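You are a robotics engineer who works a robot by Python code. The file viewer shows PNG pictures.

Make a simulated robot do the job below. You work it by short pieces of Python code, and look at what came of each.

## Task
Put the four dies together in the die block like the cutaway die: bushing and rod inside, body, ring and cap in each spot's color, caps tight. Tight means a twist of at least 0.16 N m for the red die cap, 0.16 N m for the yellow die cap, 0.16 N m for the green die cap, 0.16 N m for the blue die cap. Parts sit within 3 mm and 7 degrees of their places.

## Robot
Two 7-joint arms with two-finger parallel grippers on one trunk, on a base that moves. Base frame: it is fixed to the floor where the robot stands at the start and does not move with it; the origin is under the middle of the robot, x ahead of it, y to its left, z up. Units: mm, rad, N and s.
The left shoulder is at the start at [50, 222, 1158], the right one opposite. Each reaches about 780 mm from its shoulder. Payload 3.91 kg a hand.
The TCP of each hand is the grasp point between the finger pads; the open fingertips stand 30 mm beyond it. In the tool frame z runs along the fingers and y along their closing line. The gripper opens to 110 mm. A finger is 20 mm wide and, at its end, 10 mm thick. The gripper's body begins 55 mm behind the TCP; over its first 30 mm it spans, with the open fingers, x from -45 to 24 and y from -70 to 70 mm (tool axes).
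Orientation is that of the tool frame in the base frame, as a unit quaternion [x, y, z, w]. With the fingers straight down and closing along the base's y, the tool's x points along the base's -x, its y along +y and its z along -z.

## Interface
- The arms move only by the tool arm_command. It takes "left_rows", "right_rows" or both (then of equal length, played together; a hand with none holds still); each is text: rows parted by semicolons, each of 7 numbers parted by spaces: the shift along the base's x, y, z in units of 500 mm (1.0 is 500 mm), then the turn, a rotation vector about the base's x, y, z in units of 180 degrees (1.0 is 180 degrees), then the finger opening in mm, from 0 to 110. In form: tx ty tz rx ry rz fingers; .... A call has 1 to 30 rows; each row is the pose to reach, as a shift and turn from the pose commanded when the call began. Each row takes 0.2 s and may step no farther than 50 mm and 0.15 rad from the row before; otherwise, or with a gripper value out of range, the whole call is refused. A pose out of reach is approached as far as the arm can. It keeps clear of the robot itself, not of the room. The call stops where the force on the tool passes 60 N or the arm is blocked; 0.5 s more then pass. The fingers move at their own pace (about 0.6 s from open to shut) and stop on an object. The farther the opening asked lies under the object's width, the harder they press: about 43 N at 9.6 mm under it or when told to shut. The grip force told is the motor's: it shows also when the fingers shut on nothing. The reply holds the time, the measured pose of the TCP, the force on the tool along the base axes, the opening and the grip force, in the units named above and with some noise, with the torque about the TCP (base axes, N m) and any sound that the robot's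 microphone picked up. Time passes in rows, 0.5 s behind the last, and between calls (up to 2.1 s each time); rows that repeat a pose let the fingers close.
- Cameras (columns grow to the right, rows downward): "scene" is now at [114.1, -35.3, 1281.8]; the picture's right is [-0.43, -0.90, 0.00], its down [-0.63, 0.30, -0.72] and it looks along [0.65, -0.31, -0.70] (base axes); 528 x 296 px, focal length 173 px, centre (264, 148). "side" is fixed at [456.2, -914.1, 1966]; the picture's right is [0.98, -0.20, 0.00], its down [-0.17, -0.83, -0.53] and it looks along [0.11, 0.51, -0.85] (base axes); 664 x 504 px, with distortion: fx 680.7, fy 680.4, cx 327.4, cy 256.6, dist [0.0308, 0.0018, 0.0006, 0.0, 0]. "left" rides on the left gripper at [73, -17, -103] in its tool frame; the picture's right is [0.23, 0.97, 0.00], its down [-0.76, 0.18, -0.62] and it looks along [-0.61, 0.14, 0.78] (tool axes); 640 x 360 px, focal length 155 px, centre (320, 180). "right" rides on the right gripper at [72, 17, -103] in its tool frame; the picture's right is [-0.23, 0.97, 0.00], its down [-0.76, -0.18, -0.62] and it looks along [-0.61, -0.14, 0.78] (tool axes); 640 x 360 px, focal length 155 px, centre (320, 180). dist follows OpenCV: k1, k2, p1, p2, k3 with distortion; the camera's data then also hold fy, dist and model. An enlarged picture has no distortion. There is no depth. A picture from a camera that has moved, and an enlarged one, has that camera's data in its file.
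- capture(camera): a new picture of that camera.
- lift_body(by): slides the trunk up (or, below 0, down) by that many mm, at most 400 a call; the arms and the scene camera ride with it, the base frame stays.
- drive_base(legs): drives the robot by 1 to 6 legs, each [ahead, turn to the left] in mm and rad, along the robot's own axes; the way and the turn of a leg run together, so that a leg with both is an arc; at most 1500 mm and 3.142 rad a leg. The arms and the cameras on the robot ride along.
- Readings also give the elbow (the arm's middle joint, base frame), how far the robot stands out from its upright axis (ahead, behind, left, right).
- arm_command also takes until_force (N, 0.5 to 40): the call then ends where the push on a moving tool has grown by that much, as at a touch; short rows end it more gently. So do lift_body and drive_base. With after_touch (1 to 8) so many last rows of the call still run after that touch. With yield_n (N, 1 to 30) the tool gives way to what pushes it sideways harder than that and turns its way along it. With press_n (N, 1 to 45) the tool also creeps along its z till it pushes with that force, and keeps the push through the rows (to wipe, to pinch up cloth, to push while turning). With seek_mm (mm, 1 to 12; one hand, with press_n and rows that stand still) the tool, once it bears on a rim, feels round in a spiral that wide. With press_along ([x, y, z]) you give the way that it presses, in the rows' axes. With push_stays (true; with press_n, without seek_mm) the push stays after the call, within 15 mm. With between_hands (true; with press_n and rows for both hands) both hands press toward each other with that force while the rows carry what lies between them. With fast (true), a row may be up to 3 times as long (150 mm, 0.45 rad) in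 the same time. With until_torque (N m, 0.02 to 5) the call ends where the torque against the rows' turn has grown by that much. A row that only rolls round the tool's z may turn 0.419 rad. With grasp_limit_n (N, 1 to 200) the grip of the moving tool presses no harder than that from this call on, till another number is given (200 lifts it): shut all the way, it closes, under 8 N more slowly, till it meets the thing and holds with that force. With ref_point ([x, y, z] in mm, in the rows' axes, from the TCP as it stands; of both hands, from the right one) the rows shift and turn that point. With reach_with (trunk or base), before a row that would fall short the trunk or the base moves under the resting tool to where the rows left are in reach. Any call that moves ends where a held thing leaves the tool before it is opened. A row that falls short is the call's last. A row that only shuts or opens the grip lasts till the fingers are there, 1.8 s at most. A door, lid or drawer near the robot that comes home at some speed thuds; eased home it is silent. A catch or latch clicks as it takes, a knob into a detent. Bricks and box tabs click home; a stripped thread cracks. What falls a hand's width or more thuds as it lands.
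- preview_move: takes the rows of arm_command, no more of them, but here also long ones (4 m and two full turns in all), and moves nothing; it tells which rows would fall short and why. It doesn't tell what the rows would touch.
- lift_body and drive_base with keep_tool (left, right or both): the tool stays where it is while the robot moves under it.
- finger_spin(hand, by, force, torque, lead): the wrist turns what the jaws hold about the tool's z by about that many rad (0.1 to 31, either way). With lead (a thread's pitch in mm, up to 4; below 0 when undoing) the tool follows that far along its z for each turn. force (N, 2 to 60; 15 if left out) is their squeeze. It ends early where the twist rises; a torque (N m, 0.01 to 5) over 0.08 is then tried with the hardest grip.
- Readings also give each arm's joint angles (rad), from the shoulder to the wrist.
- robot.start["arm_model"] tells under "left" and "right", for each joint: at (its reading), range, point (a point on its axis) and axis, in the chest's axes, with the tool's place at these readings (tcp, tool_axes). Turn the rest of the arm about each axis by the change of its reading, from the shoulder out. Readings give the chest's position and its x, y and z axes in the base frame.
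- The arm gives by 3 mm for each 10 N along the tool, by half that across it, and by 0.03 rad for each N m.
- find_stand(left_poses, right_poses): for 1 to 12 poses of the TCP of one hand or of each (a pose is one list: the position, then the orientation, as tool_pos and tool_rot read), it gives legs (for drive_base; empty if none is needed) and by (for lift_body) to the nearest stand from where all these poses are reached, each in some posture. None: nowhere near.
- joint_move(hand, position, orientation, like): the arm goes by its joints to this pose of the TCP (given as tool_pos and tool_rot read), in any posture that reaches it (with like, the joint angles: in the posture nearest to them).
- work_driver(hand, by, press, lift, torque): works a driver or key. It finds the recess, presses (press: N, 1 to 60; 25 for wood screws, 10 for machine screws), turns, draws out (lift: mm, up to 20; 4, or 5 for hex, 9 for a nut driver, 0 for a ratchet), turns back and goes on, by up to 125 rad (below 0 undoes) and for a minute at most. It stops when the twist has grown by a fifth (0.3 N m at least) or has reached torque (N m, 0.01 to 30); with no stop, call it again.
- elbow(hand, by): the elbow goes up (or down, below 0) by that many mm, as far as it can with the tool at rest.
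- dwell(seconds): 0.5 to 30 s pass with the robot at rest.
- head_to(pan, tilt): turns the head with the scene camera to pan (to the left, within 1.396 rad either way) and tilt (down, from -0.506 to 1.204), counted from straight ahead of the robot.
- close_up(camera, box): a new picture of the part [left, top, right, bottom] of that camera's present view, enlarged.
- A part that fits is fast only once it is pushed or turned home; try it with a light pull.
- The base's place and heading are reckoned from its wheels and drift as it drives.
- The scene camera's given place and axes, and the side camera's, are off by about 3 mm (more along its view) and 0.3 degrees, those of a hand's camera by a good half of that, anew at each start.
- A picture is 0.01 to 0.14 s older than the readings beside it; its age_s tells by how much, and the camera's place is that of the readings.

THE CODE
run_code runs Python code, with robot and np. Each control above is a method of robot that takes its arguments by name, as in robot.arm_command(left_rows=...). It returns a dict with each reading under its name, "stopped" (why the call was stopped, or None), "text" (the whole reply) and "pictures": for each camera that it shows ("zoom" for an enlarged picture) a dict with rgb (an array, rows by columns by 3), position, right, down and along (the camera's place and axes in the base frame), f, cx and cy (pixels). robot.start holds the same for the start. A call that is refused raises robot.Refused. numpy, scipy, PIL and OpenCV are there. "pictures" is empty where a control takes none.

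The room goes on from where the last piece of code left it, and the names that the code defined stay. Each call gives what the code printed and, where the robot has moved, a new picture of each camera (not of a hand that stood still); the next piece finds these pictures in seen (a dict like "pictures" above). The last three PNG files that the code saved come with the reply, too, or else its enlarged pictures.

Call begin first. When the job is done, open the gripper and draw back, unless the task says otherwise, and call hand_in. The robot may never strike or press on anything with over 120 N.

Request:
begin()

```text
The code runs in /workdir/runs/start0.
time: 0.0
left_tool_pos: [274.5, -49.5, 1134.8]
left_tool_rot: [-0.001, 1.0, -0.001, 0.0]
left_ft_force: [0.2, 0.0, -0.1]
left_moment: [0.01, -0.02, -0.05]
left_gripper_width: 110.0
left_grasp_force: 0.0
left_joint angles: [2.133, 0.122, -1.501, 1.826, -0.997, 1.555, -1.421]
left_elbow: [301.9, 235.7, 1318.4]
right_tool_pos: [265.5, -394.6, 1094.1]
right_tool_rot: [0.0, 1.0, 0.0, 0.0]
right_ft_force: [0.0, -0.2, -0.2]
right_moment: [-0.03, 0.01, -0.04]
right_gripper_width: 110.1
right_grasp_force: 0.0
right_joint angles: [0.85, 1.838, -0.471, 2.192, -1.19, 1.78, -2.648]
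right_elbow: [7.7, -511.9, 1220.5]
trunk travel left (down, up): [-400.0, 82.0]
robot x, y, heading: [0.3, -2.2, 0.001]
stands out: [367.0, 293.0, 293.0, 580.0]
chest position: [-0.3, -0.1, 1158.0]
chest axes: [[1.0, 0.0, 0.0], [0.0, 1.0, 0.0], [0.0, 0.0, 1.0]]
head pan, tilt: [-0.445, 0.77]
at 0 s; pictures: scene, right, left, side
```

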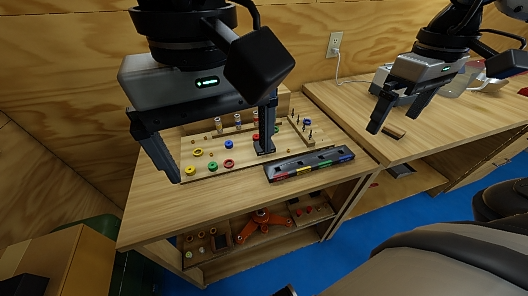

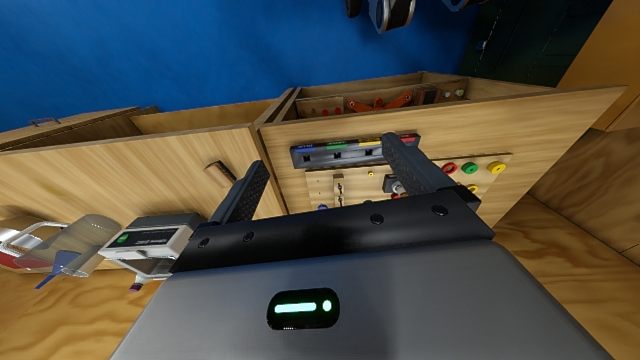

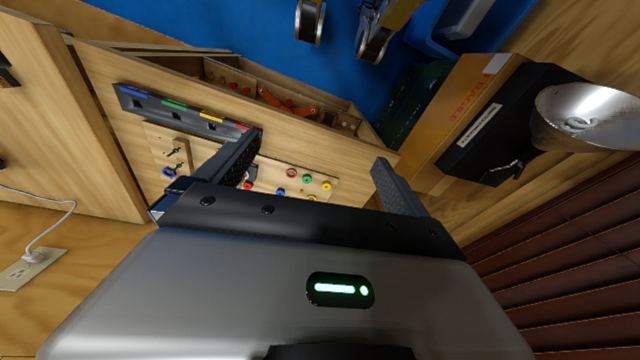

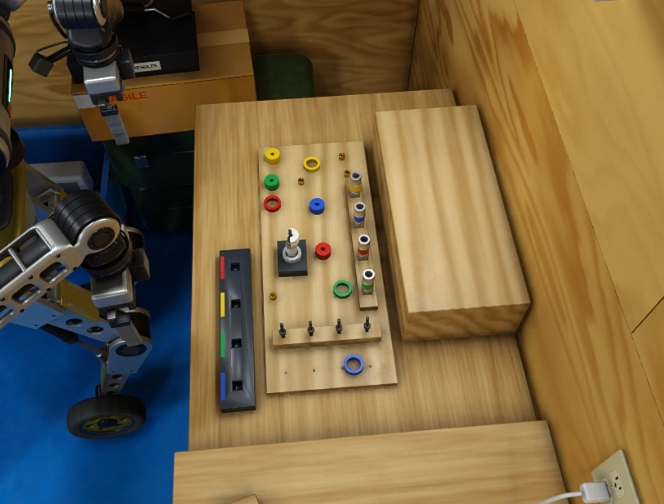

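```python
from PIL import Image
import cv2, os, json
print(robot.start.keys())
print(json.dumps(robot.start['arm_model'], default=str))
def sv(p, name):
    Image.fromarray(np.asarray(p['rgb']).astype(np.uint8)).save(name)
def cu(cam, box, name):
    r = robot.close_up(camera=cam, box=box)
    p = r['pictures']['zoom']
    sv(p, name)
    print({k:(v if k!='rgb' else v.shape) for k,v in p.items()})
    return p
z1 = cu('side',[240,130,400,290],'z1.png')
z2 = cu('side',[200,240,400,420],'z2.png')
z3 = cu('side',[260,215,330,285],'z3.png')
```

```text
dict_keys(['stopped', 'text', 'time', 'left_tool_pos', 'left_tool_rot', 'left_ft_force', 'left_moment', 'left_gripper_width', 'left_grasp_force', 'left_joint angles', 'left_elbow', 'right_tool_pos', 'right_tool_rot', 'right_ft_force', 'right_moment', 'right_gripper_width', 'right_grasp_force', 'right_joint angles', 'right_elbow', 'trunk travel left (down, up)', 'robot x, y, heading', 'stands out', 'chest position', 'chest axes', 'head pan, tilt', 'pictures', 'arm_model'])
{"left": {"at": [2.13297, 0.12252, -1.50133, 1.82561, -0.99728, 1.55579, -1.42087], "range": [[-1.15192, 2.96706], [-0.40143, 2.56563], [-2.56563, 2.56563], [0.03491, 2.51327], [-2.86234, 2.86234], [-2.00713, 2.00713], [-3.00197, 3.00197]], "point": [[50.0, 157.8, 0.0], [50.0, 222.2, 0.0], [125.0, 233.2, 47.2], [301.2, 238.8, 159.9], [304.2, 145.1, 169.5], [275.3, -48.6, 166.8], [275.3, -48.7, 111.8]], "axis": [[0.0, -1.0, 0.0], [-0.533, 0.0, 0.8461], [-0.8398, -0.1223, -0.529], [0.5389, -0.0688, -0.8396], [0.1476, 0.9889, 0.0137], [0.989, -0.1477, 0.0007], [-0.0005, 0.0014, 1.0]], "slides": [false, false, false, false, false, false, false], "tcp": [275.4, -48.9, -23.2], "tool_axes": [[-1.0, -0.0016, -0.0005], [-0.0016, 1.0, -0.0014], [0.0005, -0.0014, -1.0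]]}, "right": {"at": [0.8498, 1.83748, -0.47194, 2.19196, -1.19101, 1.77989, -2.64766], "range": [[-1.15192, 2.96706], [-0.40143, 2.56563], [-2.56563, 2.56563], [0.03491, 2.51327], [-2.86234, 2.86234], [-2.00713, 2.00713], [-3.00197, 3.00197]], "point": [[50.0, -157.8, 0.0], [50.0, -222.2, 0.0], [32.3, -308.4, 15.5], [9.4, -511.7, 59.4], [96.3, -486.0, 85.7], [264.9, -395.2, 126.3], [264.9, -395.2, 71.3]], "axis": [[0.0, -1.0, 0.0], [-0.6602, 0.0, -0.7511], [-0.198, -0.9646, 0.174], [-0.3452, 0.2348, 0.9087], [0.8613, 0.4639, 0.2073], [-0.4743, 0.8803, 0.0004], [-0.0004, 0.0002, -1.0]], "slides": [false, false, false, false, false, false, false], "tcp": [264.9, -395.1, -63.7], "tool_axes": [[-1.0, -0.0002, 0.0004], [-0.0002, 1.0, 0.0002], [-0.0004, 0.0002, -1.0]]}}
{'position': array([ 456.2, -914.1, 1966. ]), 'right': array([ 0.9791, -0.2033,  0.    ]), 'down': array([-0.1729, -0.8329, -0.5256]), 'along': array([ 0.1069,  0.5147, -0.8507]), 'f': 2146.1, 'cx': 355.2, 'cy': 398.9, 'age_s': 0.09, 'rgb': (504, 664, 3)}
{'position': array([ 456.2, -914.1, 1966. ]), 'right': array([ 0.9791, -0.2033,  0.    ]), 'down': array([-0.1729, -0.8329, -0.5256]), 'along': array([ 0.1069,  0.5147, -0.8507]), 'f': 1910.4, 'cx': 408.7, 'cy': 46.6, 'age_s': 0.09, 'rgb': (504, 664, 3)}
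{'position': array([ 456.2, -914.1, 1966. ]), 'right': array([ 0.9791, -0.2033,  0.    ]), 'down': array([-0.1729, -0.8329, -0.5256]), 'along': array([ 0.1069,  0.5147, -0.8507]), 'f': 4907.5, 'cx': 565.3, 'cy': 299.7, 'age_s': 0.09, 'rgb': (504, 664, 3)}
at 0 s; pictures: z1.png, z2.png, z3.png
```

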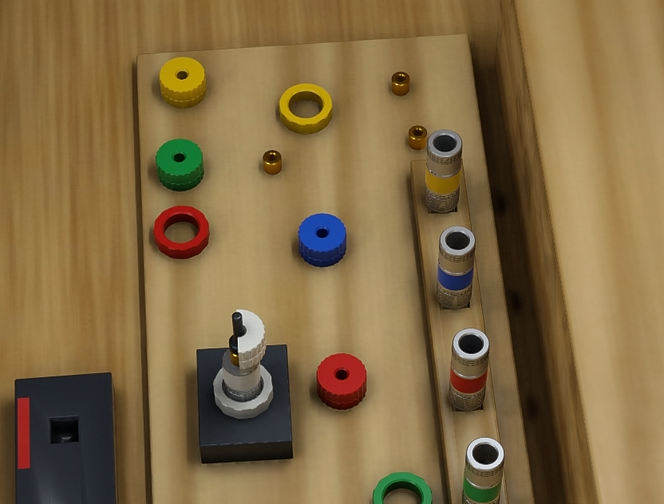

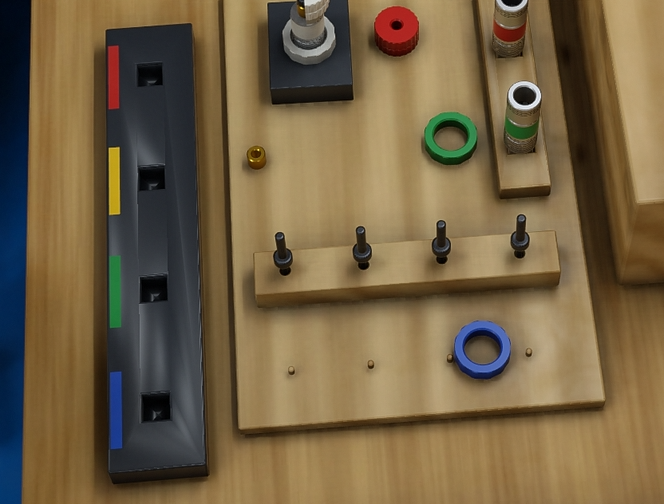

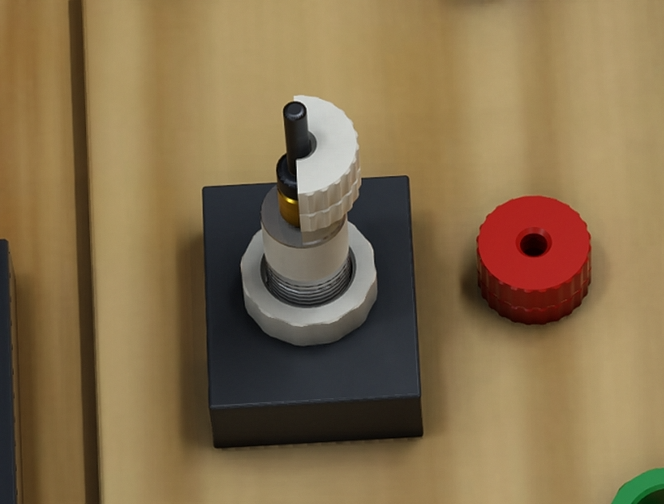

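```python
def ray(p,u,v):
    fx=p['f']; fy=p.get('fy',fx) or fx
    if p.get('dist') is not None and np.any(np.array(p['dist'])!=0):
        K=np.array([[fx,0,p['cx']],[0,fy,p['cy']],[0,0,1]],float)
        x,y=cv2.undistortPoints(np.array([[[u,v]]],float),K,np.array(p['dist'],float))[0,0]
    else:
        x=(u-p['cx'])/fx; y=(v-p['cy'])/fy
    d=np.array(p['along'])+x*np.array(p['right'])+y*np.array(p['down'])
    return np.array(p['position'],float), d/np.linalg.norm(d)
def atz(p,u,v,z):
    o,d=ray(p,u,v); return o+d*(z-o[2])/d[2]
def tri(obs):
    A=np.zeros((3,3));b=np.zeros(3); rs=[]
    for p,u,v in obs:
        o,d=ray(p,u,v); M=np.eye(3)-np.outer(d,d); A+=M;b+=M@o; rs.append((o,M))
    X=np.linalg.solve(A,b)
    return X,[round(float(np.linalg.norm(M@(X-o))),2) for o,M in rs]
def proj(p,X):
    d=np.array(X,float)-p['position']; z=d@p['along']
    return np.array([p['cx']+p['f']*(d@p['right'])/z, p['cy']+(p.get('fy') or p['f'])*(d@p['down'])/z])
np.set_printoptions(precision=2,suppress=True,linewidth=150)
for k,p in robot.start['pictures'].items(): print(k,{a:b for a,b in p.items() if a!='rgb'})
s1=cu('scene',[170,100,290,190],'s1.png')
s2=cu('scene',[255,100,375,190],'s2.png')
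```

```text
scene {'position': array([ 114.1,  -35.3, 1281.8]), 'right': array([-0.43, -0.9 ,  0.  ]), 'down': array([-0.63,  0.3 , -0.72]), 'along': array([ 0.65, -0.31, -0.7 ]), 'f': 173.2, 'cx': 264.0, 'cy': 148.0, 'age_s': 0.09}
right {'position': array([ 192.5, -378. , 1197.1]), 'right': array([ 0.23,  0.97, -0.  ]), 'down': array([ 0.76, -0.18,  0.62]), 'along': array([ 0.61, -0.14, -0.78]), 'f': 154.9, 'cx': 320.0, 'cy': 180.0, 'age_s': 0.107}
left {'position': array([ 203.3,  -65.7, 1239. ]), 'right': array([-0.23,  0.97, -0.  ]), 'down': array([0.76, 0.18, 0.62]), 'along': array([ 0.61,  0.14, -0.78]), 'f': 154.9, 'cx': 320.0, 'cy': 180.0, 'age_s': 0.077}
side {'position': array([ 456.2, -914.1, 1966. ]), 'right': array([ 0.98, -0.2 ,  0.  ]), 'down': array([-0.17, -0.83, -0.53]), 'along': array([ 0.11,  0.51, -0.85]), 'f': 680.7, 'cx': 327.4, 'cy': 256.6, 'fy': 680.4, 'dist': array([0.03, 0.  , 0.  , 0.  , 0.  ]), 'model': 'radial', 'age_s': 0.09}
{'position': array([ 114.1,  -35.3, 1281.8]), 'right': array([-0.43, -0.9 ,  0.  ]), 'down': array([-0.63,  0.3 , -0.72]), 'along': array([ 0.65, -0.31, -0.7 ]), 'f': 569.6, 'cx': 375.8, 'cy': 157.9, 'age_s': 0.09, 'rgb': (296, 528, 3)}
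{'position': array([ 114.1,  -35.3, 1281.8]), 'right': array([-0.43, -0.9 ,  0.  ]), 'down': array([-0.63,  0.3 , -0.72]), 'along': array([ 0.65, -0.31, -0.7 ]), 'f': 569.6, 'cx': 96.3, 'cy': 157.9, 'age_s': 0.09, 'rgb': (296, 528, 3)}
at 0 s; pictures: s1.png, s2.png
```

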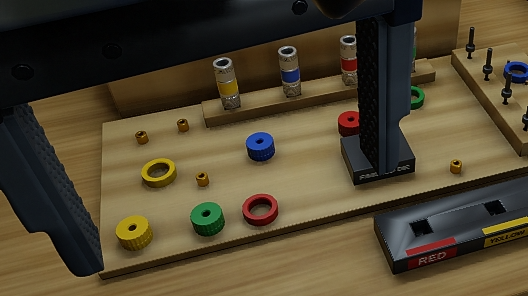

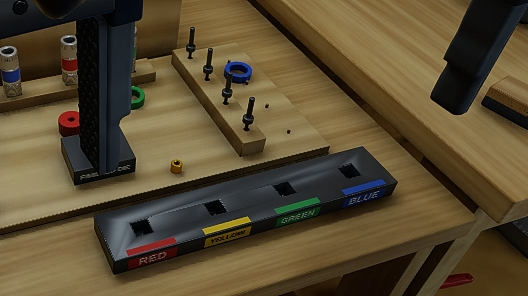

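```python
pts={
'ycap':[(z1,182,75),(s1,132,226)],
'gcap':[(z1,179,157),(s1,206,213)],
'bcap':[(z1,322,232),(s1,259,140)],
'rring':[(z1,181,228),(s1,260,206)],
'yring':[(z1,305,104),(s1,158,169)],
'bu1':[(z1,400,77),(s1,140,133)],
'bu2':[(z1,417,131),(s1,182,121)],
'bu3':[(z1,272,155),(s1,201,175)],
'bu4':[(z2,256,152),(s2,176,162)],
'ybody':[(z1,445,142),(s1,222,62)],
'bbody':[(z1,457,239),(s1,287,50)],
'rbody':[(z1,471,342),(s1,348,39)],
'rod1':[(z2,280,236),(s2,251,98)],
'rod2':[(z2,361,229),(s2,229,75)],
'rod3':[(z2,441,223),(s2,210,49)],
'rod4':[(z2,522,217),(s2,193,28)],
'hR':[(z2,150,74),(s2,143,227)],
'hY':[(z2,152,177),(s2,216,207)],
'hG':[(z2,154,288),(s2,285,188)],
'hB':[(z2,156,406),(s2,349,171)],
'bring':[(z2,482,347),(s2,237,69)],
'boardc':[(z1,137,53),(s1,102,271)],
}
for k,o in pts.items(): print(k,*tri(o))
```

```text
ycap [532.2   29.09 853.83] [3.36, 3.36]
gcap [518.59 -39.09 853.48] [3.76, 3.76]
bcap [ 598.26 -118.01  854.4 ] [3.63, 3.63]
rring [510.74 -90.85 846.62] [3.79, 3.79]
yring [608.95  -6.99 846.79] [3.8, 3.8]
bu1 [675.82   1.16 848.46] [4.05, 4.05]
bu2 [676.57 -46.77 848.68] [4.35, 4.35]
bu3 [578.79 -46.55 848.42] [4.28, 4.28]
bu4 [ 477.6  -301.12  849.49] [3.61, 3.61]
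ybody [ 679.37 -107.66  911.81] [3.95, 3.95]
bbody [ 669.39 -182.01  912.67] [3.91, 3.91]
rbody [ 660.46 -255.59  912.44] [3.76, 3.76]
rod1 [ 481.66 -391.52  903.54] [3.14, 3.14]
rod2 [ 530.67 -396.68  900.97] [4.36, 4.36]
rod3 [ 580.1  -403.97  904.02] [3.86, 3.86]
rod4 [ 629.52 -410.87  904.18] [4.58, 4.58]
hR [ 416.16 -225.95  847.28] [4.27, 4.27]
hY [ 406.76 -304.73  847.62] [4.19, 4.19]
hG [ 397.32 -384.1   847.93] [4.01, 4.01]
hB [ 387.85 -462.52  847.33] [3.83, 3.83]
bring [ 594.21 -465.51  846.98] [3.17, 3.17]
boardc [505.4   66.04 838.27] [4.98, 4.98]
at 0 s; pictures: none, as the robot has not moved
```

```python
r=robot.head_to(pan=0.6,tilt=0.6); print(r['text'])
p=robot.capture(camera='scene')['pictures']['scene']; sv(p,'a.png')
r=robot.head_to(pan=-1.0,tilt=0.6)
p=robot.capture(camera='scene')['pictures']['scene']; sv(p,'b.png')
r=robot.head_to(pan=-0.4,tilt=0.75)
print(robot.find_stand(right_poses=[[680,-107,900,0,1,0,0],[390,-462,900,0,1,0,0],[630,-410,900,0,1,0,0],[676,0,850,0,1,0,0]]))
```

```text
time: 1.7
left_tool_pos: [274.5, -49.5, 1134.8]
left_tool_rot: [-0.001, 1.0, -0.001, 0.0]
left_ft_force: [-0.2, 0.0, 0.2]
left_moment: [0.03, -0.02, 0.0]
left_gripper_width: 110.0
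left_grasp_force: 0.1
left_joint angles: [2.133, 0.122, -1.501, 1.826, -0.997, 1.555, -1.421]
left_elbow: [301.9, 235.7, 1318.4]
right_tool_pos: [265.4, -394.6, 1094.1]
right_tool_rot: [0.0, 1.0, 0.0, 0.0]
right_ft_force: [-0.3, -0.3, 0.0]
right_moment: [-0.02, -0.03, 0.01]
right_gripper_width: 110.1
right_grasp_force: 0.0
right_joint angles: [0.85, 1.838, -0.471, 2.192, -1.19, 1.78, -2.648]
right_elbow: [7.7, -511.9, 1220.5]
trunk travel left (down, up): [-400.0, 82.0]
robot x, y, heading: [0.3, -2.2, 0.001]
stands out: [367.0, 293.0, 293.0, 580.0]
chest position: [-0.3, -0.1, 1158.0]
chest axes: [[1.0, 0.0, 0.0], [0.0, 1.0, 0.0], [0.0, 0.0, 1.0]]
head pan, tilt: [0.599, 0.6]
{'stopped': None, 'text': 'legs: [[0.0, -1.571], [75.0, 0.0], [0.0, 2.618]]\nby: -100.0', 'legs': [[0.0, -1.571], [75.0, 0.0], [0.0, 2.618]], 'by': -100.0, 'pictures': {}}
at 5 s; pictures: scene, side, a.png, b.png
```

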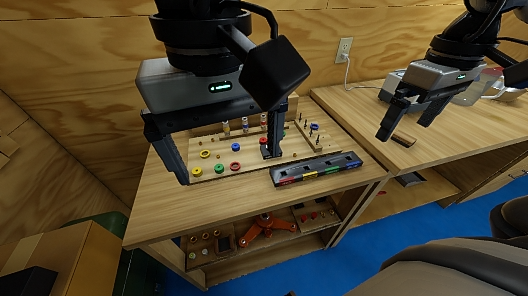

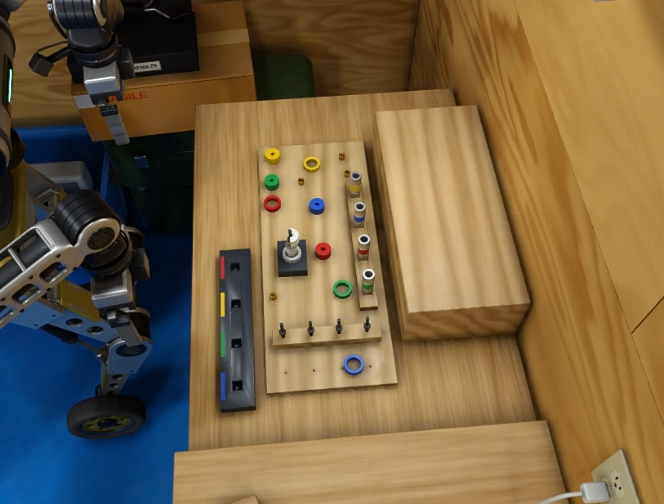

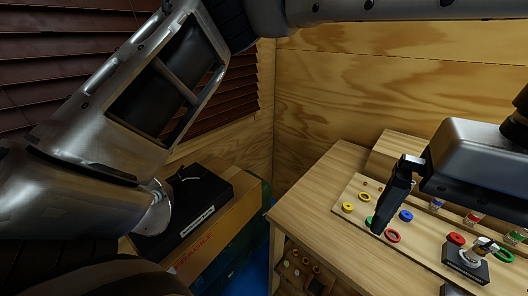

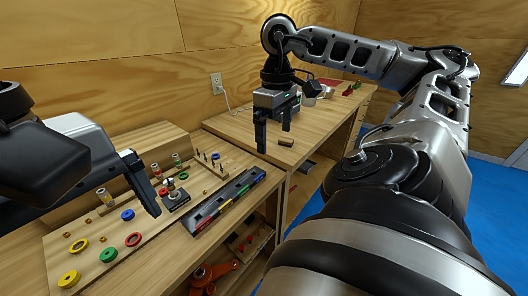

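```python
from scipy.spatial.transform import Rotation as Rot
S={'last':r}
def upd(r):
    if 'right_tool_pos' in r: S['last']=r
    return r
def pose(h):
    r=S['last']; return np.array(r[h+'_tool_pos'],float), Rot.from_quat(r[h+'_tool_rot'])
R0=Rot.from_quat([0,1,0,0])
def RD(yaw=0,pitch=0,roll=0):
    # yaw about base z (deg); pitch>0: fingers point forward (along yawed x)
    return Rot.from_euler('z',yaw,degrees=True)*Rot.from_euler('y',-pitch,degrees=True)*Rot.from_euler('x',roll,degrees=True)*R0
def fmt(dp,rv,g): 
    return ' '.join('%.6f'%v for v in list(np.array(dp)/500)+list(np.array(rv)/np.pi))+' %.2f'%g
def prev(h,P,R,g=50):
    p,q=pose(h)
    rows=fmt(np.array(P)-p,(R*q.inv()).as_rotvec(),g)
    return robot.preview_move(**{h+'_rows':rows})['text']
for h,P,y in [('right',[680,-107,900],0),('right',[650,-330,900],0),('right',[630,-410,900],0),('right',[676,0,850],0),('right',[530,30,850],0),('right',[390,-462,930],0),
            ('left',[680,-107,900],0),('left',[676,-46,850],0),('left',[390,-462,930],0),('left',[416,-226,930],0)]:
    print(h,P,y,prev(h,P,RD(y)))
```

```text
right [680, -107, 900] 0 right hand would fall short: row 1 (row 1: the arm is stretched; short by 65.0 mm and 0.0 rad; no clear posture reaches the last pose from here; it does with the base 100.0 mm ahead and 0.0 to the left; with reach_with the robot looks for a place from which the rows are in reach)
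right [650, -330, 900] 0 right hand would fall short: row 1 (row 1: joint 7 at its end (1 is at the shoulder); short by 55.0 mm and 0.0 rad; no clear posture reaches the last pose from here; it does with the base 100.0 mm ahead and 0.0 to the left; it does with the tool turned by [0.0, -0.524, 0.0] rad about the base axes; with reach_with the robot looks for a place from which the rows are in reach)
right [630, -410, 900] 0 right hand would fall short: row 1 (row 1: joint 7 at its end (1 is at the shoulder); short by 82.0 mm and 0.0 rad; no clear posture reaches the last pose from here; it does with the base 100.0 mm ahead and 0.0 to the left; it does with the tool turned by [0.0, -0.524, 0.0] rad about the base axes; with reach_with the robot looks for a place from which the rows are in reach)
right [676, 0, 850] 0 right hand would fall short: row 1 (row 1: the arm is stretched; short by 100.0 mm and 0.0 rad; no clear posture reaches the last pose from here; it does with the base 200.0 mm ahead and 0.0 to the left; with reach_with the robot looks for a place from which the rows are in reach)
right [530, 30, 850] 0 every row is in reach
right [390, -462, 930] 0 every row is in reach
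left [680, -107, 900] 0 left hand would fall short: row 1 (row 1: joint 2 at its end (1 is at the shoulder); short by 154.0 mm and 0.0 rad; no clear posture reaches the last pose from here; it does with the base 300.0 mm ahead and 0.0 to the left; with reach_with the robot looks for a place from which the rows are in reach)
left [676, -46, 850] 0 left hand would fall short: row 1 (row 1: joint 2 at its end (1 is at the shoulder); short by 130.0 mm and 0.0 rad; no clear posture reaches the last pose from here; it does with the base 200.0 mm ahead and 0.0 to the left; with reach_with the robot looks for a place from which the rows are in reach)
left [390, -462, 930] 0 left hand would fall short: row 1 (row 1: joint 2 at its end (1 is at the shoulder); short by 297.0 mm and 0.0 rad; no clear posture reaches the last pose from here; with reach_with the robot looks for a place from which the rows are in reach)
left [416, -226, 930] 0 left hand would fall short: row 1 (row 1: joint 2 at its end (1 is at the shoulder); short by 55.0 mm and 0.0 rad; no clear posture reaches the last pose from here; it does with the tool turned by [-0.262, 0.0, 0.0] rad about the base axes; with reach_with the robot looks for a place from which the rows are in reach)
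at 5 s; pictures: scene, side
```

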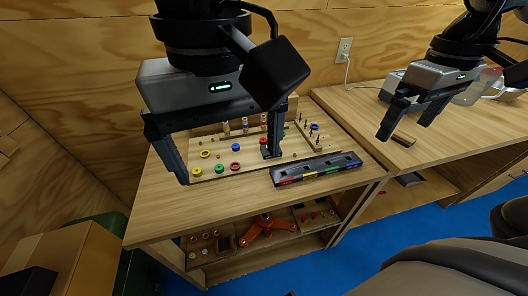

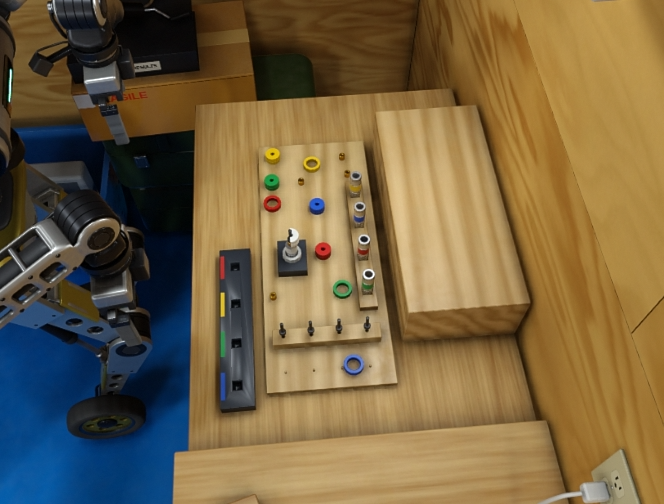

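```python
side=seen['side']
for n,(u,v,z) in dict(wheel=(105,415,75),edge1=(196,105,828),edge2=(188,450,828),t2=(175,453,900),t2b=(548,422,900),boxfl=(376,112,910),boxfr=(410,315,910),crate=(280,60,300),box=(253,77,650)).items(): print(n,atz(side,u,v,z))
r=upd(robot.head_to(pan=0.0,tilt=1.2))
p=robot.capture(camera='scene')['pictures']['scene']; sv(p,'a.png'); print({a:b for a,b in p.items() if a!='rgb'})
a=cu('left',[220,0,460,135],'b.png')
a=cu('right',[260,0,500,135],'c.png')
```

```text
wheel [ -32.62 -159.62   75.  ]
edge1 [389.2  231.93 828.  ]
edge2 [ 294.83 -549.23  828.  ]
t2 [ 284.85 -572.79  900.  ]
t2b [ 871.3  -643.88  900.  ]
boxfl [761.11  53.15 910.  ]
boxfr [ 704.69 -420.59  910.  ]
crate [667.64 918.22 300.  ]
box [540.58 483.28 650.  ]
{'position': array([ 105.8,   -8.9, 1260.8]), 'right': array([-0.13, -0.99,  0.  ]), 'down': array([-0.86,  0.12, -0.5 ]), 'along': array([ 0.49, -0.07, -0.87]), 'f': 173.2, 'cx': 264.0, 'cy': 148.0, 'age_s': 0.098}
{'position': array([ 203.3,  -65.7, 1239. ]), 'right': array([-0.23,  0.97, -0.  ]), 'down': array([0.76, 0.18, 0.62]), 'along': array([ 0.61,  0.14, -0.78]), 'f': 412.9, 'cx': 266.7, 'cy': 480.0, 'age_s': 0.085, 'rgb': (360, 640, 3)}
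{'position': array([ 192.5, -378. , 1197.1]), 'right': array([ 0.23,  0.97, -0.  ]), 'down': array([ 0.76, -0.18,  0.62]), 'along': array([ 0.61, -0.14, -0.78]), 'f': 412.9, 'cx': 160.0, 'cy': 480.0, 'age_s': 0.082, 'rgb': (360, 640, 3)}
at 6 s; pictures: scene, side, a.png, b.png, c.png
```

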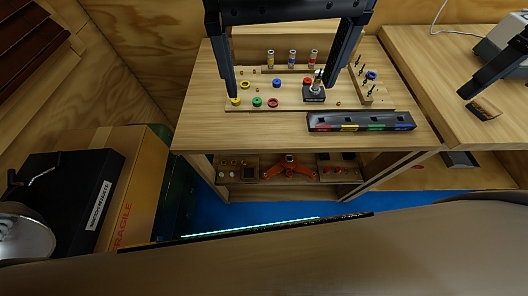

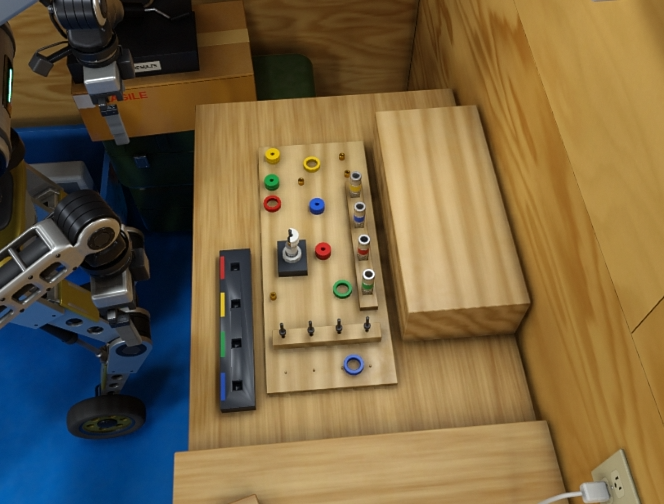

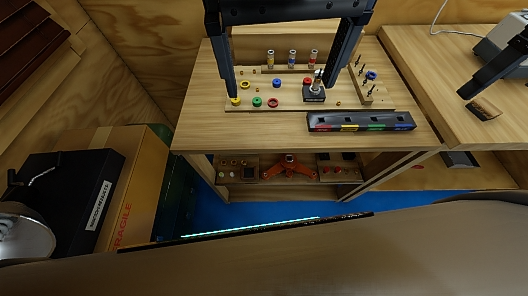

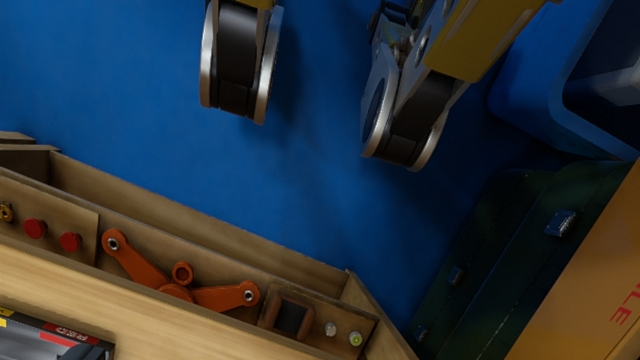

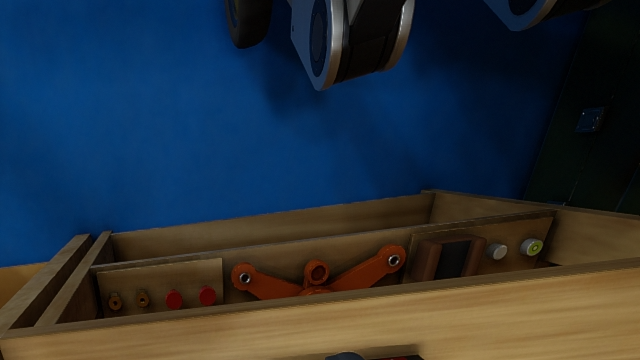

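```python
from scipy.optimize import least_squares
AM=robot.start['arm_model']
def fk(h,q):
    m=AM[h]; T=np.eye(4); el=None
    for i in range(7):
        a=np.array(m['axis'][i]); a=a/np.linalg.norm(a); p=np.array(m['point'][i])
        Rm=Rot.from_rotvec(a*(q[i]-m['at'][i])).as_matrix()
        Ti=np.eye(4);Ti[:3,:3]=Rm;Ti[:3,3]=p-Rm@p
        T=T@Ti
        if i==3: el=(T@np.r_[p,1])[:3]
    return (T@np.r_[m['tcp'],1])[:3], T[:3,:3]@np.array(m['tool_axes']).T, el
def ik(h,P,R,base=(0,0,0),cz=1158,q0=None,n=6):
    Rb=Rot.from_euler('z',base[2],degrees=True)
    Pl=Rb.inv().apply(np.array(P,float)-[base[0],base[1],cz]); Rl=(Rb.inv()*R).as_matrix()
    rg=np.array(AM[h]['range']); mid=rg.mean(1); hw=(rg[:,1]-rg[:,0])/2
    def f(q):
        p,Rm,el=fk(h,q)
        return np.r_[p-Pl,200*Rot.from_matrix(Rm@Rl.T).as_rotvec(),2*((q-mid)/hw)**3]
    q0=np.array(AM[h]['at']) if q0 is None else q0
    s=least_squares(f,np.clip(q0,rg[:,0]+1e-3,rg[:,1]-1e-3),bounds=(rg[:,0],rg[:,1]),max_nfev=60)
    return s.x,np.linalg.norm(s.fun[:6]),np.min(np.minimum(s.x-rg[:,0],rg[:,1]-s.x))
print(tri([(a,365,70),(seen.get('left',robot.start['pictures']['left']),308,37)]))
T=[(676,1,870),(679,-107,980),(630,-411,950),(594,-465,870),(388,-462,900),(532,29,870),(416,-226,900),(416,-226,1000)]
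for base,cz in [((30,-60,35),1130),((30,-100,45),1130),((0,-75,60),1130)]:
  for yaw in (-7,38,83,-52):
    print(base,cz,yaw)
    for P in T:
        q,e,m=ik('right',P,RD(yaw),base,cz)
        print('   ',P,q,round(e,1),round(m,2))
```

```text
(array([ 167.72, -120.83,  500.12]), [6.95, 6.95])
(30, -60, 35) 1130 -7
    (676, 1, 870) [ 1.48  0.7  -1.66  1.04 -1.56  1.41 -2.06] 0.0 0.6
    (679, -107, 980) [ 1.76  1.02 -1.74  1.28 -1.47  1.6  -2.15] 0.0 0.41
    (630, -411, 950) [ 0.49  1.83 -0.77  1.39 -1.29  1.37 -2.77] 0.0 0.23
    (594, -465, 870) [ 0.92  1.84 -1.39  1.4  -1.31  1.16 -2.89] 0.0 0.11
    (388, -462, 900) [ 0.94  2.51 -1.66  2.14 -1.36  0.92 -2.87] 0.1 0.06
    (532, 29, 870) [ 1.51  0.81 -1.71  1.69 -1.64  1.39 -1.51] 0.0 0.62
    (416, -226, 900) [ 0.51  1.97 -0.89  2.5  -1.63  1.08 -1.73] 0.0 0.01
    (416, -226, 1000) [ 0.78  2.07 -0.68  2.49 -1.23  1.39 -1.86] 0.0 0.03
(30, -60, 35) 1130 38
    (676, 1, 870) [ 1.48  0.7  -1.65  1.04 -1.56  1.41 -2.85] 0.0 0.15
    (679, -107, 980) [-1.01  2.24  0.76  1.28 -1.14  1.36 -3.  ] 0.1 0.0
    (630, -411, 950) [ 0.58  1.89 -0.86  1.71 -1.57  1.27 -3.  ] 71.9 0.0
    (594, -465, 870) [ 0.16  2.04 -1.03  1.77 -1.57  0.66 -3.  ] 72.5 0.0
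    (388, -462, 900) [-0.39  2.51 -1.47  2.14 -2.34 -0.47 -2.29] 0.0 0.05
    (532, 29, 870) [ 1.51  0.81 -1.72  1.69 -1.63  1.39 -2.3 ] 0.0 0.62
    (416, -226, 900) [ 0.46  1.99 -0.86  2.5  -1.63  1.06 -2.51] 0.0 0.01
    (416, -226, 1000) [ 0.89  2.02 -0.75  2.49 -1.26  1.46 -2.62] 0.0 0.03
(30, -60, 35) 1130 83
    (676, 1, 870) [ 1.87  0.69 -2.34  1.49 -1.57  0.97 -3.  ] 74.0 0.0
    (679, -107, 980) [-0.85  2.19  0.63  1.76 -1.57  1.16 -3.  ] 98.9 0.0
    (630, -411, 950) [-0.72  2.54 -0.95  1.39 -2.77 -0.92 -2.11] 0.0 0.03
    (594, -465, 870) [-0.82  2.35 -0.95  1.4  -2.67 -0.76 -2.32] 0.0 0.19
    (388, -462, 900) [-0.23  2.5  -1.49  2.14 -2.64 -0.39 -2.81] 0.0 0.07
    (532, 29, 870) [ 1.68  0.77 -1.95  1.73 -1.57  1.26 -3.  ] 10.2 0.0
    (416, -226, 900) [-0.35  2.57 -0.53  2.51 -1.69  0.28 -3.  ] 17.4 0.0
    (416, -226, 1000) [-0.41  1.38  0.81  2.51 -1.36  2.01 -3.  ] 33.9 0.0
(30, -60, 35) 1130 -52
    (676, 1, 870) [ 1.48  0.7  -1.66  1.04 -1.56  1.41 -1.28] 0.0 0.6
    (679, -107, 980) [ 1.77  1.01 -1.74  1.28 -1.47  1.6  -1.37] 0.0 0.41
    (630, -411, 950) [ 0.26  1.91 -0.67  1.39 -1.16  1.26 -2.02] 0.0 0.65
    (594, -465, 870) [ 0.57  1.87 -1.19  1.4  -1.17  1.06 -2.15] 0.0 0.69
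    (388, -462, 900) [ 0.67  2.49 -1.62  2.14 -1.17  0.7  -2.18] 0.0 0.08
    (532, 29, 870) [ 1.5   0.81 -1.71  1.69 -1.64  1.39 -0.73] 0.0 0.62
    (416, -226, 900) [ 0.51  1.97 -0.9   2.5  -1.63  1.09 -0.94] 0.0 0.01
    (416, -226, 1000) [ 0.76  2.08 -0.67  2.49 -1.22  1.38 -1.08] 0.0 0.03
(30, -100, 45) 1130 -7
    (676, 1, 870) [ 1.46  0.9  -1.63  1.17 -1.58  1.41 -1.96] 0.0 0.6
    (679, -107, 980) [ 1.62  1.23 -1.5   1.41 -1.57  1.69 -2.05] 0.1 0.32
    (630, -411, 950) [ 0.94  2.02 -1.24  1.53 -1.29  1.33 -2.71] 0.0 0.29
    (594, -465, 870) [ 1.12  2.07 -1.65  1.53 -1.32  1.11 -2.84] 0.0 0.16
    (388, -462, 900) [ 0.49  2.57 -1.8   2.23 -1.05  0.45 -3.  ] 11.8 0.0
    (532, 29, 870) [ 1.47  0.96 -1.67  1.76 -1.66  1.4  -1.43] 0.0 0.6
    (416, -226, 900) [ 0.5   2.12 -1.01  2.51 -1.55  0.95 -1.71] 15.8 0.0
    (416, -226, 1000) [ 0.97  2.18 -0.86  2.51 -1.18  1.43 -1.81] 12.3 0.0
(30, -100, 45) 1130 38
    (676, 1, 870) [ 1.46  0.9  -1.63  1.17 -1.58  1.41 -2.75] 0.0 0.26
    (679, -107, 980) [ 1.74  1.23 -1.67  1.41 -1.52  1.64 -2.84] 0.0 0.16
    (630, -411, 950) [ 1.01  2.04 -1.27  1.79 -1.57  1.31 -3.  ] 63.6 0.0
    (594, -465, 870) [ 0.49  2.13 -1.41  1.85 -1.57  0.65 -3.  ] 65.1 0.0
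    (388, -462, 900) [-0.31  2.46 -1.72  2.23 -2.15 -0.49 -2.51] 0.0 0.1
    (532, 29, 870) [ 1.48  0.96 -1.68  1.76 -1.66  1.4  -2.21] 0.0 0.61
    (416, -226, 900) [ 0.51  2.11 -1.01  2.51 -1.55  0.96 -2.49] 15.7 0.0
    (416, -226, 1000) [ 1.05  2.14 -0.91  2.51 -1.2   1.49 -2.58] 12.3 0.0
(30, -100, 45) 1130 83
    (676, 1, 870) [ 1.9   0.87 -2.34  1.53 -1.57  1.03 -3.  ] 63.6 0.0
    (679, -107, 980) [ 2.41  1.14 -2.57  1.79 -1.58  1.29 -3.  ] 88.1 0.0
    (630, -411, 950) [-0.63  2.51 -1.17  1.53 -2.66 -0.87 -2.22] 0.0 0.05
    (594, -465, 870) [-0.66  2.29 -1.19  1.53 -2.57 -0.71 -2.42] 0.0 0.28
    (388, -462, 900) [-0.05  2.5  -1.77  2.23 -2.61 -0.33 -2.9 ] 0.0 0.07
    (532, 29, 870) [ 1.51  0.96 -1.72  1.76 -1.64  1.38 -3.  ] 0.0 0.01
    (416, -226, 900) [-0.35  2.57 -0.67  2.51 -1.62  0.2  -3.  ] 26.8 0.0
    (416, -226, 1000) [ 2.22  1.87 -1.79  2.51 -1.29  2.01 -3.  ] 27.2 0.0
(30, -100, 45) 1130 -52
    (676, 1, 870) [ 1.46  0.9  -1.63  1.17 -1.58  1.41 -1.17] 0.0 0.6
    (679, -107, 980) [ 1.75  1.23 -1.68  1.41 -1.52  1.64 -1.27] 0.0 0.37
    (630, -411, 950) [ 0.72  2.06 -1.16  1.53 -1.17  1.23 -1.96] 0.0 0.5
    (594, -465, 870) [ 0.77  2.07 -1.52  1.53 -1.11  0.95 -2.12] 0.0 0.5
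    (388, -462, 900) [ 0.31  2.57 -1.81  2.23 -0.55  0.33 -2.7 ] 0.1 0.0
    (532, 29, 870) [ 1.47  0.96 -1.67  1.76 -1.66  1.41 -0.64] 0.0 0.6
    (416, -226, 900) [ 0.5   2.12 -1.01  2.51 -1.55  0.95 -0.92] 15.8 0.0
    (416, -226, 1000) [ 0.95  2.19 -0.85  2.51 -1.18  1.42 -1.03] 12.4 0.0
(0, -75, 60) 1130 -7
    (676, 1, 870) [ 1.22  1.38 -1.38  1.33 -1.6   1.41 -2.03] 0.0 0.6
    (679, -107, 980) [ 0.22  1.93 -0.52  1.45 -1.18  1.35 -2.27] 0.0 0.64
    (630, -411, 950) [ 1.25  2.26 -1.57  1.29 -1.31  1.4  -2.97] 0.0 0.04
    (594, -465, 870) [ 1.6   2.37 -1.8   1.3  -1.57  1.35 -3.  ] 11.3 0.0
    (388, -462, 900) [ 0.55  2.57 -2.16  2.06 -1.06  0.34 -3.  ] 44.9 0.0
    (532, 29, 870) [ 1.02  1.48 -1.22  1.94 -1.69  1.4  -1.51] 0.0 0.58
    (416, -226, 900) [ 0.55  2.56 -1.56  2.51 -1.48  0.56 -2.07] 0.2 0.0
    (416, -226, 1000) [ 1.86  2.57 -1.33  2.5  -1.4   2.01 -2.03] 0.5 0.0
(0, -75, 60) 1130 38
    (676, 1, 870) [ 1.22  1.38 -1.39  1.33 -1.6   1.4  -2.82] 0.0 0.19
    (679, -107, 980) [ 0.53  1.79 -0.62  1.45 -1.37  1.51 -3.  ] 0.1 0.0
    (630, -411, 950) [ 0.91  2.37 -1.57  1.77 -1.57  0.97 -3.  ] 94.7 0.0
    (594, -465, 870) [ 0.48  2.24 -1.91  1.76 -1.57  0.22 -3.  ] 88.5 0.0
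    (388, -462, 900) [-0.49  2.06 -2.1   1.94 -1.85 -0.98 -2.69] 0.0 0.32
    (532, 29, 870) [ 1.03  1.48 -1.24  1.94 -1.69  1.4  -2.3 ] 0.0 0.58
    (416, -226, 900) [ 0.65  2.56 -1.58  2.51 -1.51  0.64 -2.84] 0.2 0.0
    (416, -226, 1000) [ 1.86  2.57 -1.33  2.5  -1.4   2.01 -2.82] 0.5 0.0
(0, -75, 60) 1130 83
    (676, 1, 870) [ 2.17  1.35 -2.57  1.65 -1.74  1.15 -3.  ] 72.8 0.0
    (679, -107, 980) [ 0.03  2.23 -0.64  1.95 -1.57  0.79 -3.  ] 104.4 0.0
    (630, -411, 950) [-0.56  2.19 -1.66  1.29 -2.4  -1.08 -2.45] 0.0 0.38
    (594, -465, 870) [-0.46  1.96 -1.75  1.24 -2.34 -0.95 -2.6 ] 0.0 0.41
    (388, -462, 900) [ 0.22  2.39 -2.29  1.94 -2.57 -0.54 -3.  ] 0.1 0.0
    (532, 29, 870) [ 2.25  1.41 -2.57  1.96 -1.62  1.24 -3.  ] 8.6 0.0
    (416, -226, 900) [-0.08  2.57 -1.43  2.5  -2.86 -0.06 -2.13] 8.9 0.0
    (416, -226, 1000) [ 1.71  2.25 -1.3   2.51 -1.28  2.01 -3.  ] 76.4 0.0
(0, -75, 60) 1130 -52
    (676, 1, 870) [ 1.21  1.38 -1.37  1.33 -1.6   1.41 -1.24] 0.0 0.6
    (679, -107, 980) [ 0.14  1.98 -0.51  1.45 -1.11  1.3  -1.5 ] 0.0 0.59
    (630, -411, 950) [ 0.98  2.26 -1.59  1.29 -1.06  1.23 -2.25] 0.0 0.31
    (594, -465, 870) [ 1.15  2.26 -1.93  1.24 -1.03  1.05 -2.41] 0.0 0.31
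    (388, -462, 900) [ 0.52  2.57 -2.23  1.93 -0.32  0.48 -3.  ] 10.0 0.0
    (532, 29, 870) [ 1.01  1.48 -1.22  1.94 -1.69  1.4  -0.73] 0.0 0.58
    (416, -226, 900) [ 0.51  2.56 -1.55  2.51 -1.46  0.52 -1.29] 0.3 0.0
    (416, -226, 1000) [ 1.86  2.57 -1.33  2.5  -1.4   2.01 -1.25] 0.5 0.0
at 6 s; pictures: none, as the robot has not moved
```

```python
r=upd(robot.drive_base(legs=[[45,0],[0,0.436]])); print(r['text'])
r=upd(robot.head_to(pan=-0.85,tilt=0.75))
```

```text
time: 8.7
left_tool_pos: [314.5, 70.8, 1134.2]
left_tool_rot: [-0.214, 0.977, -0.001, 0.001]
left_ft_force: [-1.0, 0.1, 0.0]
left_moment: [-0.02, -0.03, 0.07]
left_gripper_width: 110.0
left_grasp_force: 0.0
left_joint angles: [2.133, 0.124, -1.501, 1.827, -0.997, 1.557, -1.421]
left_elbow: [216.4, 343.0, 1317.9]
right_tool_pos: [450.9, -247.6, 1093.5]
right_tool_rot: [-0.214, 0.977, 0.0, 0.0]
right_ft_force: [0.7, 0.4, 0.0]
right_moment: [0.01, 0.02, 0.0]
right_gripper_width: 110.1
right_grasp_force: 0.1
right_joint angles: [0.848, 1.834, -0.469, 2.192, -1.192, 1.782, -2.646]
right_elbow: [266.6, -460.7, 1216.5]
trunk travel left (down, up): [-400.0, 82.0]
robot x, y, heading: [44.5, 0.8, 0.432]
stands out: [367.0, 293.0, 293.0, 580.0]
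chest position: [44.1, 0.5, 1157.9]
chest axes: [[0.9085, 0.4179, 0.0001], [-0.4179, 0.9085, 0.0], [-0.0001, 0.0, 1.0]]
head pan, tilt: [-0.134, 1.051]
at 10 s; pictures: scene, right, left, side
```

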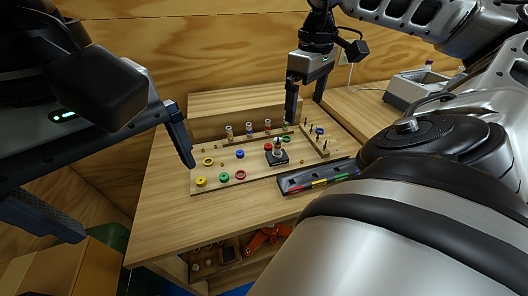

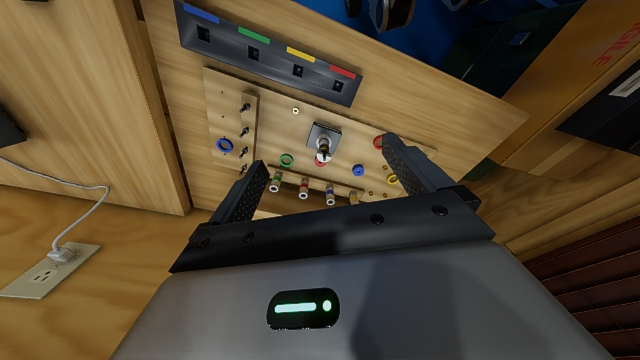

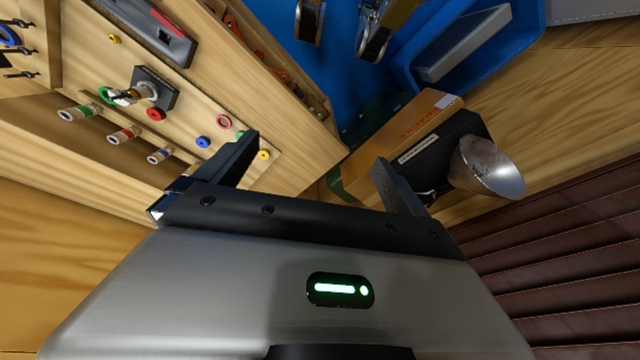

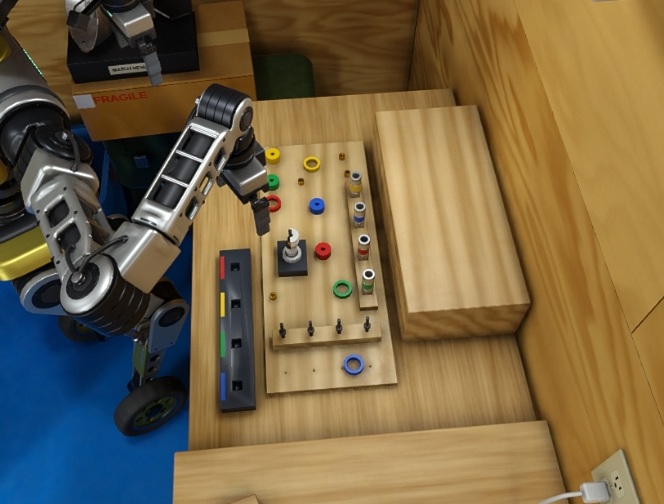

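```python
c1=cu('scene',[234,126,322,175],'a.png')
c2=cu('left',[90,55,196,115],'b.png')
c3=cu('right',[272,112,378,172],'c.png')
```

```text
{'position': array([ 157.1,  -16.8, 1283.5]), 'right': array([-0.41, -0.91,  0.  ]), 'down': array([-0.62,  0.28, -0.73]), 'along': array([ 0.67, -0.3 , -0.68]), 'f': 1039.2, 'cx': 180.0, 'cy': 133.0, 'age_s': 0.071, 'rgb': (296, 528, 3)}
{'position': array([ 256.,   27., 1239.]), 'right': array([-0.62,  0.79, -0.  ]), 'down': array([0.62, 0.48, 0.62]), 'along': array([ 0.49,  0.38, -0.78]), 'f': 929.1, 'cx': 1382.0, 'cy': 750.0, 'age_s': 0.092, 'rgb': (360, 640, 3)}
{'position': array([ 377.2, -262.4, 1197.2]), 'right': array([-0.2 ,  0.98, -0.  ]), 'down': array([0.77, 0.16, 0.62]), 'along': array([ 0.61,  0.13, -0.78]), 'f': 929.1, 'cx': 290.0, 'cy': 408.0, 'age_s': 0.088, 'rgb': (360, 640, 3)}
at 10 s; pictures: a.png, b.png, c.png
```

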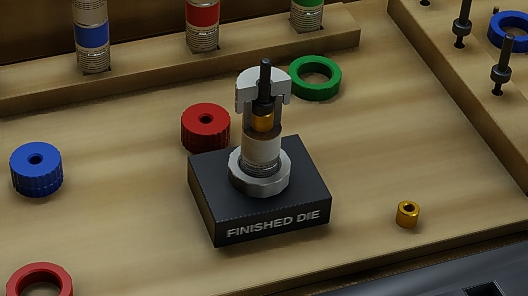

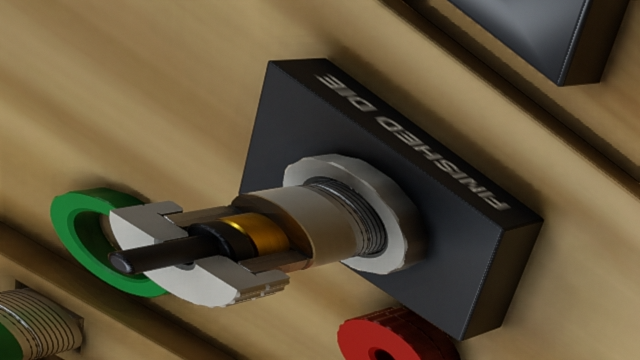

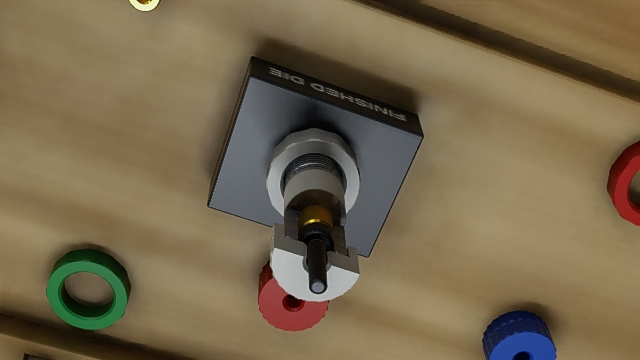

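```python
print('cut top',tri([(c1,266,61),(c2,120,262),(c3,318,286)]))
S['g']=110
def mv(P=None,R=None,g=None,step=35,astep=0.12,hold=0,h='right',quiet=True,**kw):
    p,q=pose(h)
    dp=np.zeros(3) if P is None else np.array(P,float)-p
    rv=np.zeros(3) if R is None else (R*q.inv()).as_rotvec()
    return rel(dp,rv,g,step,astep,hold,h,quiet,**kw)
def rel(dp,rv=(0,0,0),g=None,step=35,astep=0.12,hold=0,h='right',quiet=True,**kw):
    if g is not None and h=='right': S['g']=g
    gg=S['g'] if h=='right' else (110 if g is None else g)
    dp=np.array(dp,float); rv=np.array(rv,float)
    n=int(max(1,np.ceil(np.linalg.norm(dp)/step),np.ceil(np.linalg.norm(rv)/astep)))
    assert n+hold<=30,(n,hold)
    rows=[fmt(dp*(i+1)/n,rv*(i+1)/n,gg) for i in range(n)]
    rows+=[rows[-1]]*hold
    r=upd(robot.arm_command(**{h+'_rows':'; '.join(rows)},**kw))
    if r['stopped'] or not quiet: print('STOPPED:' if r['stopped'] else '',r['stopped'] or '')
    extra=[l for l in r['text'].split('\n') if not any(l.startswith(k) for k in ('time','left_','right_','trunk','robot x','stands','chest','head pan'))]
    if extra: print('  >>',extra)
    return r
def st(tag='',h='right'):
    r=S['last']; p,q=pose(h); e=(q*R0.inv()).as_euler('ZYX',degrees=True)
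    print(tag,'t',r['time'],'P',p,'ypr',e,'F',r[h+'_ft_force'],'M',r[h+'_moment'],'w',r[h+'_gripper_width'],'gf',r[h+'_grasp_force'],'q',np.array(r[h+'_joint angles']),'cz',r['chest position'][2])
mv([500,-215,1040],RD(-7,25)); st()
```

```text
cut top (array([ 522.58, -224.69,  945.54]), [2.93, 1.66, 1.85])
  >> ["right joints allow a turn about the tool's z of: [4.887, -1.047]"]
 t 11.8 P [ 499.6 -216.7 1039.5] ypr [ -7.06 -25.12   0.05] F [-0.4, 0.3, -0.6] M [0.0, -0.02, 0.01] w 110.1 gf 0.1 q [ 0.76  1.81 -0.6   2.42 -1.75  1.42 -1.85] cz 1157.9
at 12 s; pictures: scene, right, side
```

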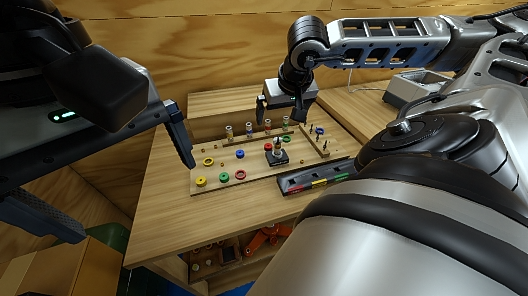

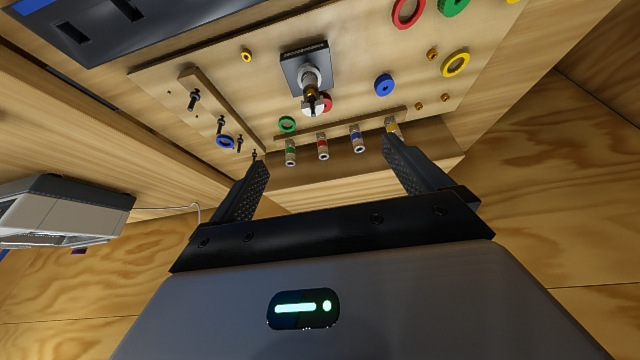

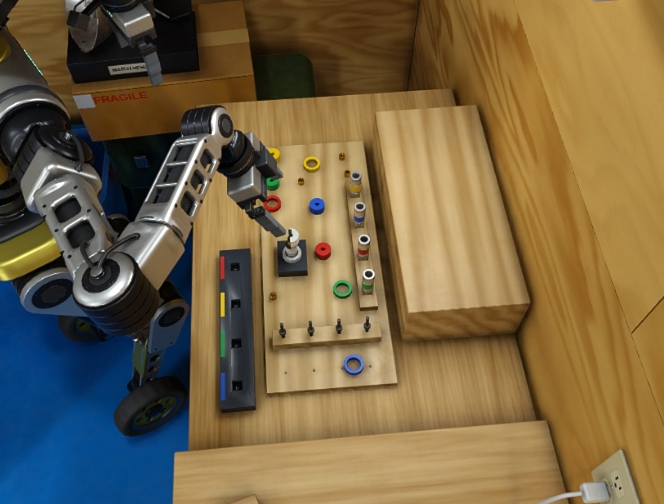

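```python
def cap(cam='right'):
    r=robot.capture(camera=cam); upd(r); return r['pictures'][cam]
def zoom(cam,box):
    r=robot.close_up(camera=cam,box=[float(b) for b in box]); upd(r); return r['pictures']['zoom']
SZ={'right':(640,360),'left':(640,360),'scene':(528,296),'side':(664,504)}
def Kof(p): return np.array([[p['f'],0,p['cx']],[0,p.get('fy') or p['f'],p['cy']],[0,0,1]],float)
def Rof(p): return np.array([p['right'],p['down'],p['along']],float)
def zoom_at(X,half,cam='right',full=None):
    full=full or cap(cam); W,H=SZ[cam]
    X=np.array(X,float); d=X-full['position']; d/=np.linalg.norm(d)
    a=np.cross(d,[0.1,0.05,1]);a/=np.linalg.norm(a);b=np.cross(d,a)
    uv=np.array([proj(full,X+half*(np.cos(t)*a+np.sin(t)*b)) for t in np.linspace(0,6.28,16)])
    lo,hi=uv.min(0),uv.max(0); c=(lo+hi)/2
    s=max((hi-lo)[0]/W,(hi-lo)[1]/H,1/6.); s=min(s,1)
    w,hh=s*W,s*H
    l=np.clip(c[0]-w/2,0,W-w); t=np.clip(c[1]-hh/2,0,H-hh)
    return zoom(cam,[l,t,l+w,t+hh])
def virt(p,X,half,N=700,up=(0,0,1)):
    X=np.array(X,float); d=X-p['position']; D=np.linalg.norm(d); d=d/D
    rt=np.cross(d,up); rt/=np.linalg.norm(rt); dn=np.cross(d,rt)
    v=dict(position=np.array(p['position'],float),right=rt,down=dn,along=d,f=N/2*D/half,cx=N/2,cy=N/2)
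    Hm=Kof(p)@Rof(p)@Rof(v).T@np.linalg.inv(Kof(v))
    Sh=np.array([[1,0,.5],[0,1,.5],[0,0,1]])
    v['rgb']=cv2.warpPerspective(np.ascontiguousarray(p['rgb']),np.linalg.inv(Sh)@Hm@Sh,(N,N),flags=cv2.INTER_CUBIC|cv2.WARP_INVERSE_MAP)
    return v
def look(X,half,name=None,cam='right',N=700,up=(0,0,1)):
    v=virt(zoom_at(X,half,cam),X,half,N,up)
    if name: sv(v,name)
    return v
mv([545,-222,990],RD(-7,40),hold=1); st()
v1=look([523,-224,900],55,'a.png')
v2=look([660,-255,885],45,'b.png')
v3=look([580,-404,880],45,'c.png')
```

```text
>> ["right joints allow a turn about the tool's z of: [4.712, -2.269]"]
 t 12.9 P [ 545.5 -220.6  991.2] ypr [ -6.46 -39.82  -0.34] F [-0.5, -0.4, -0.4] M [-0.02, -0.03, 0.02] w 110.1 gf 0.0 q [ 0.63  1.77 -0.81  2.42 -2.31  1.2  -1.65] cz 1157.9
at 13 s; pictures: scene, right, side, a.png, b.png, c.png
```

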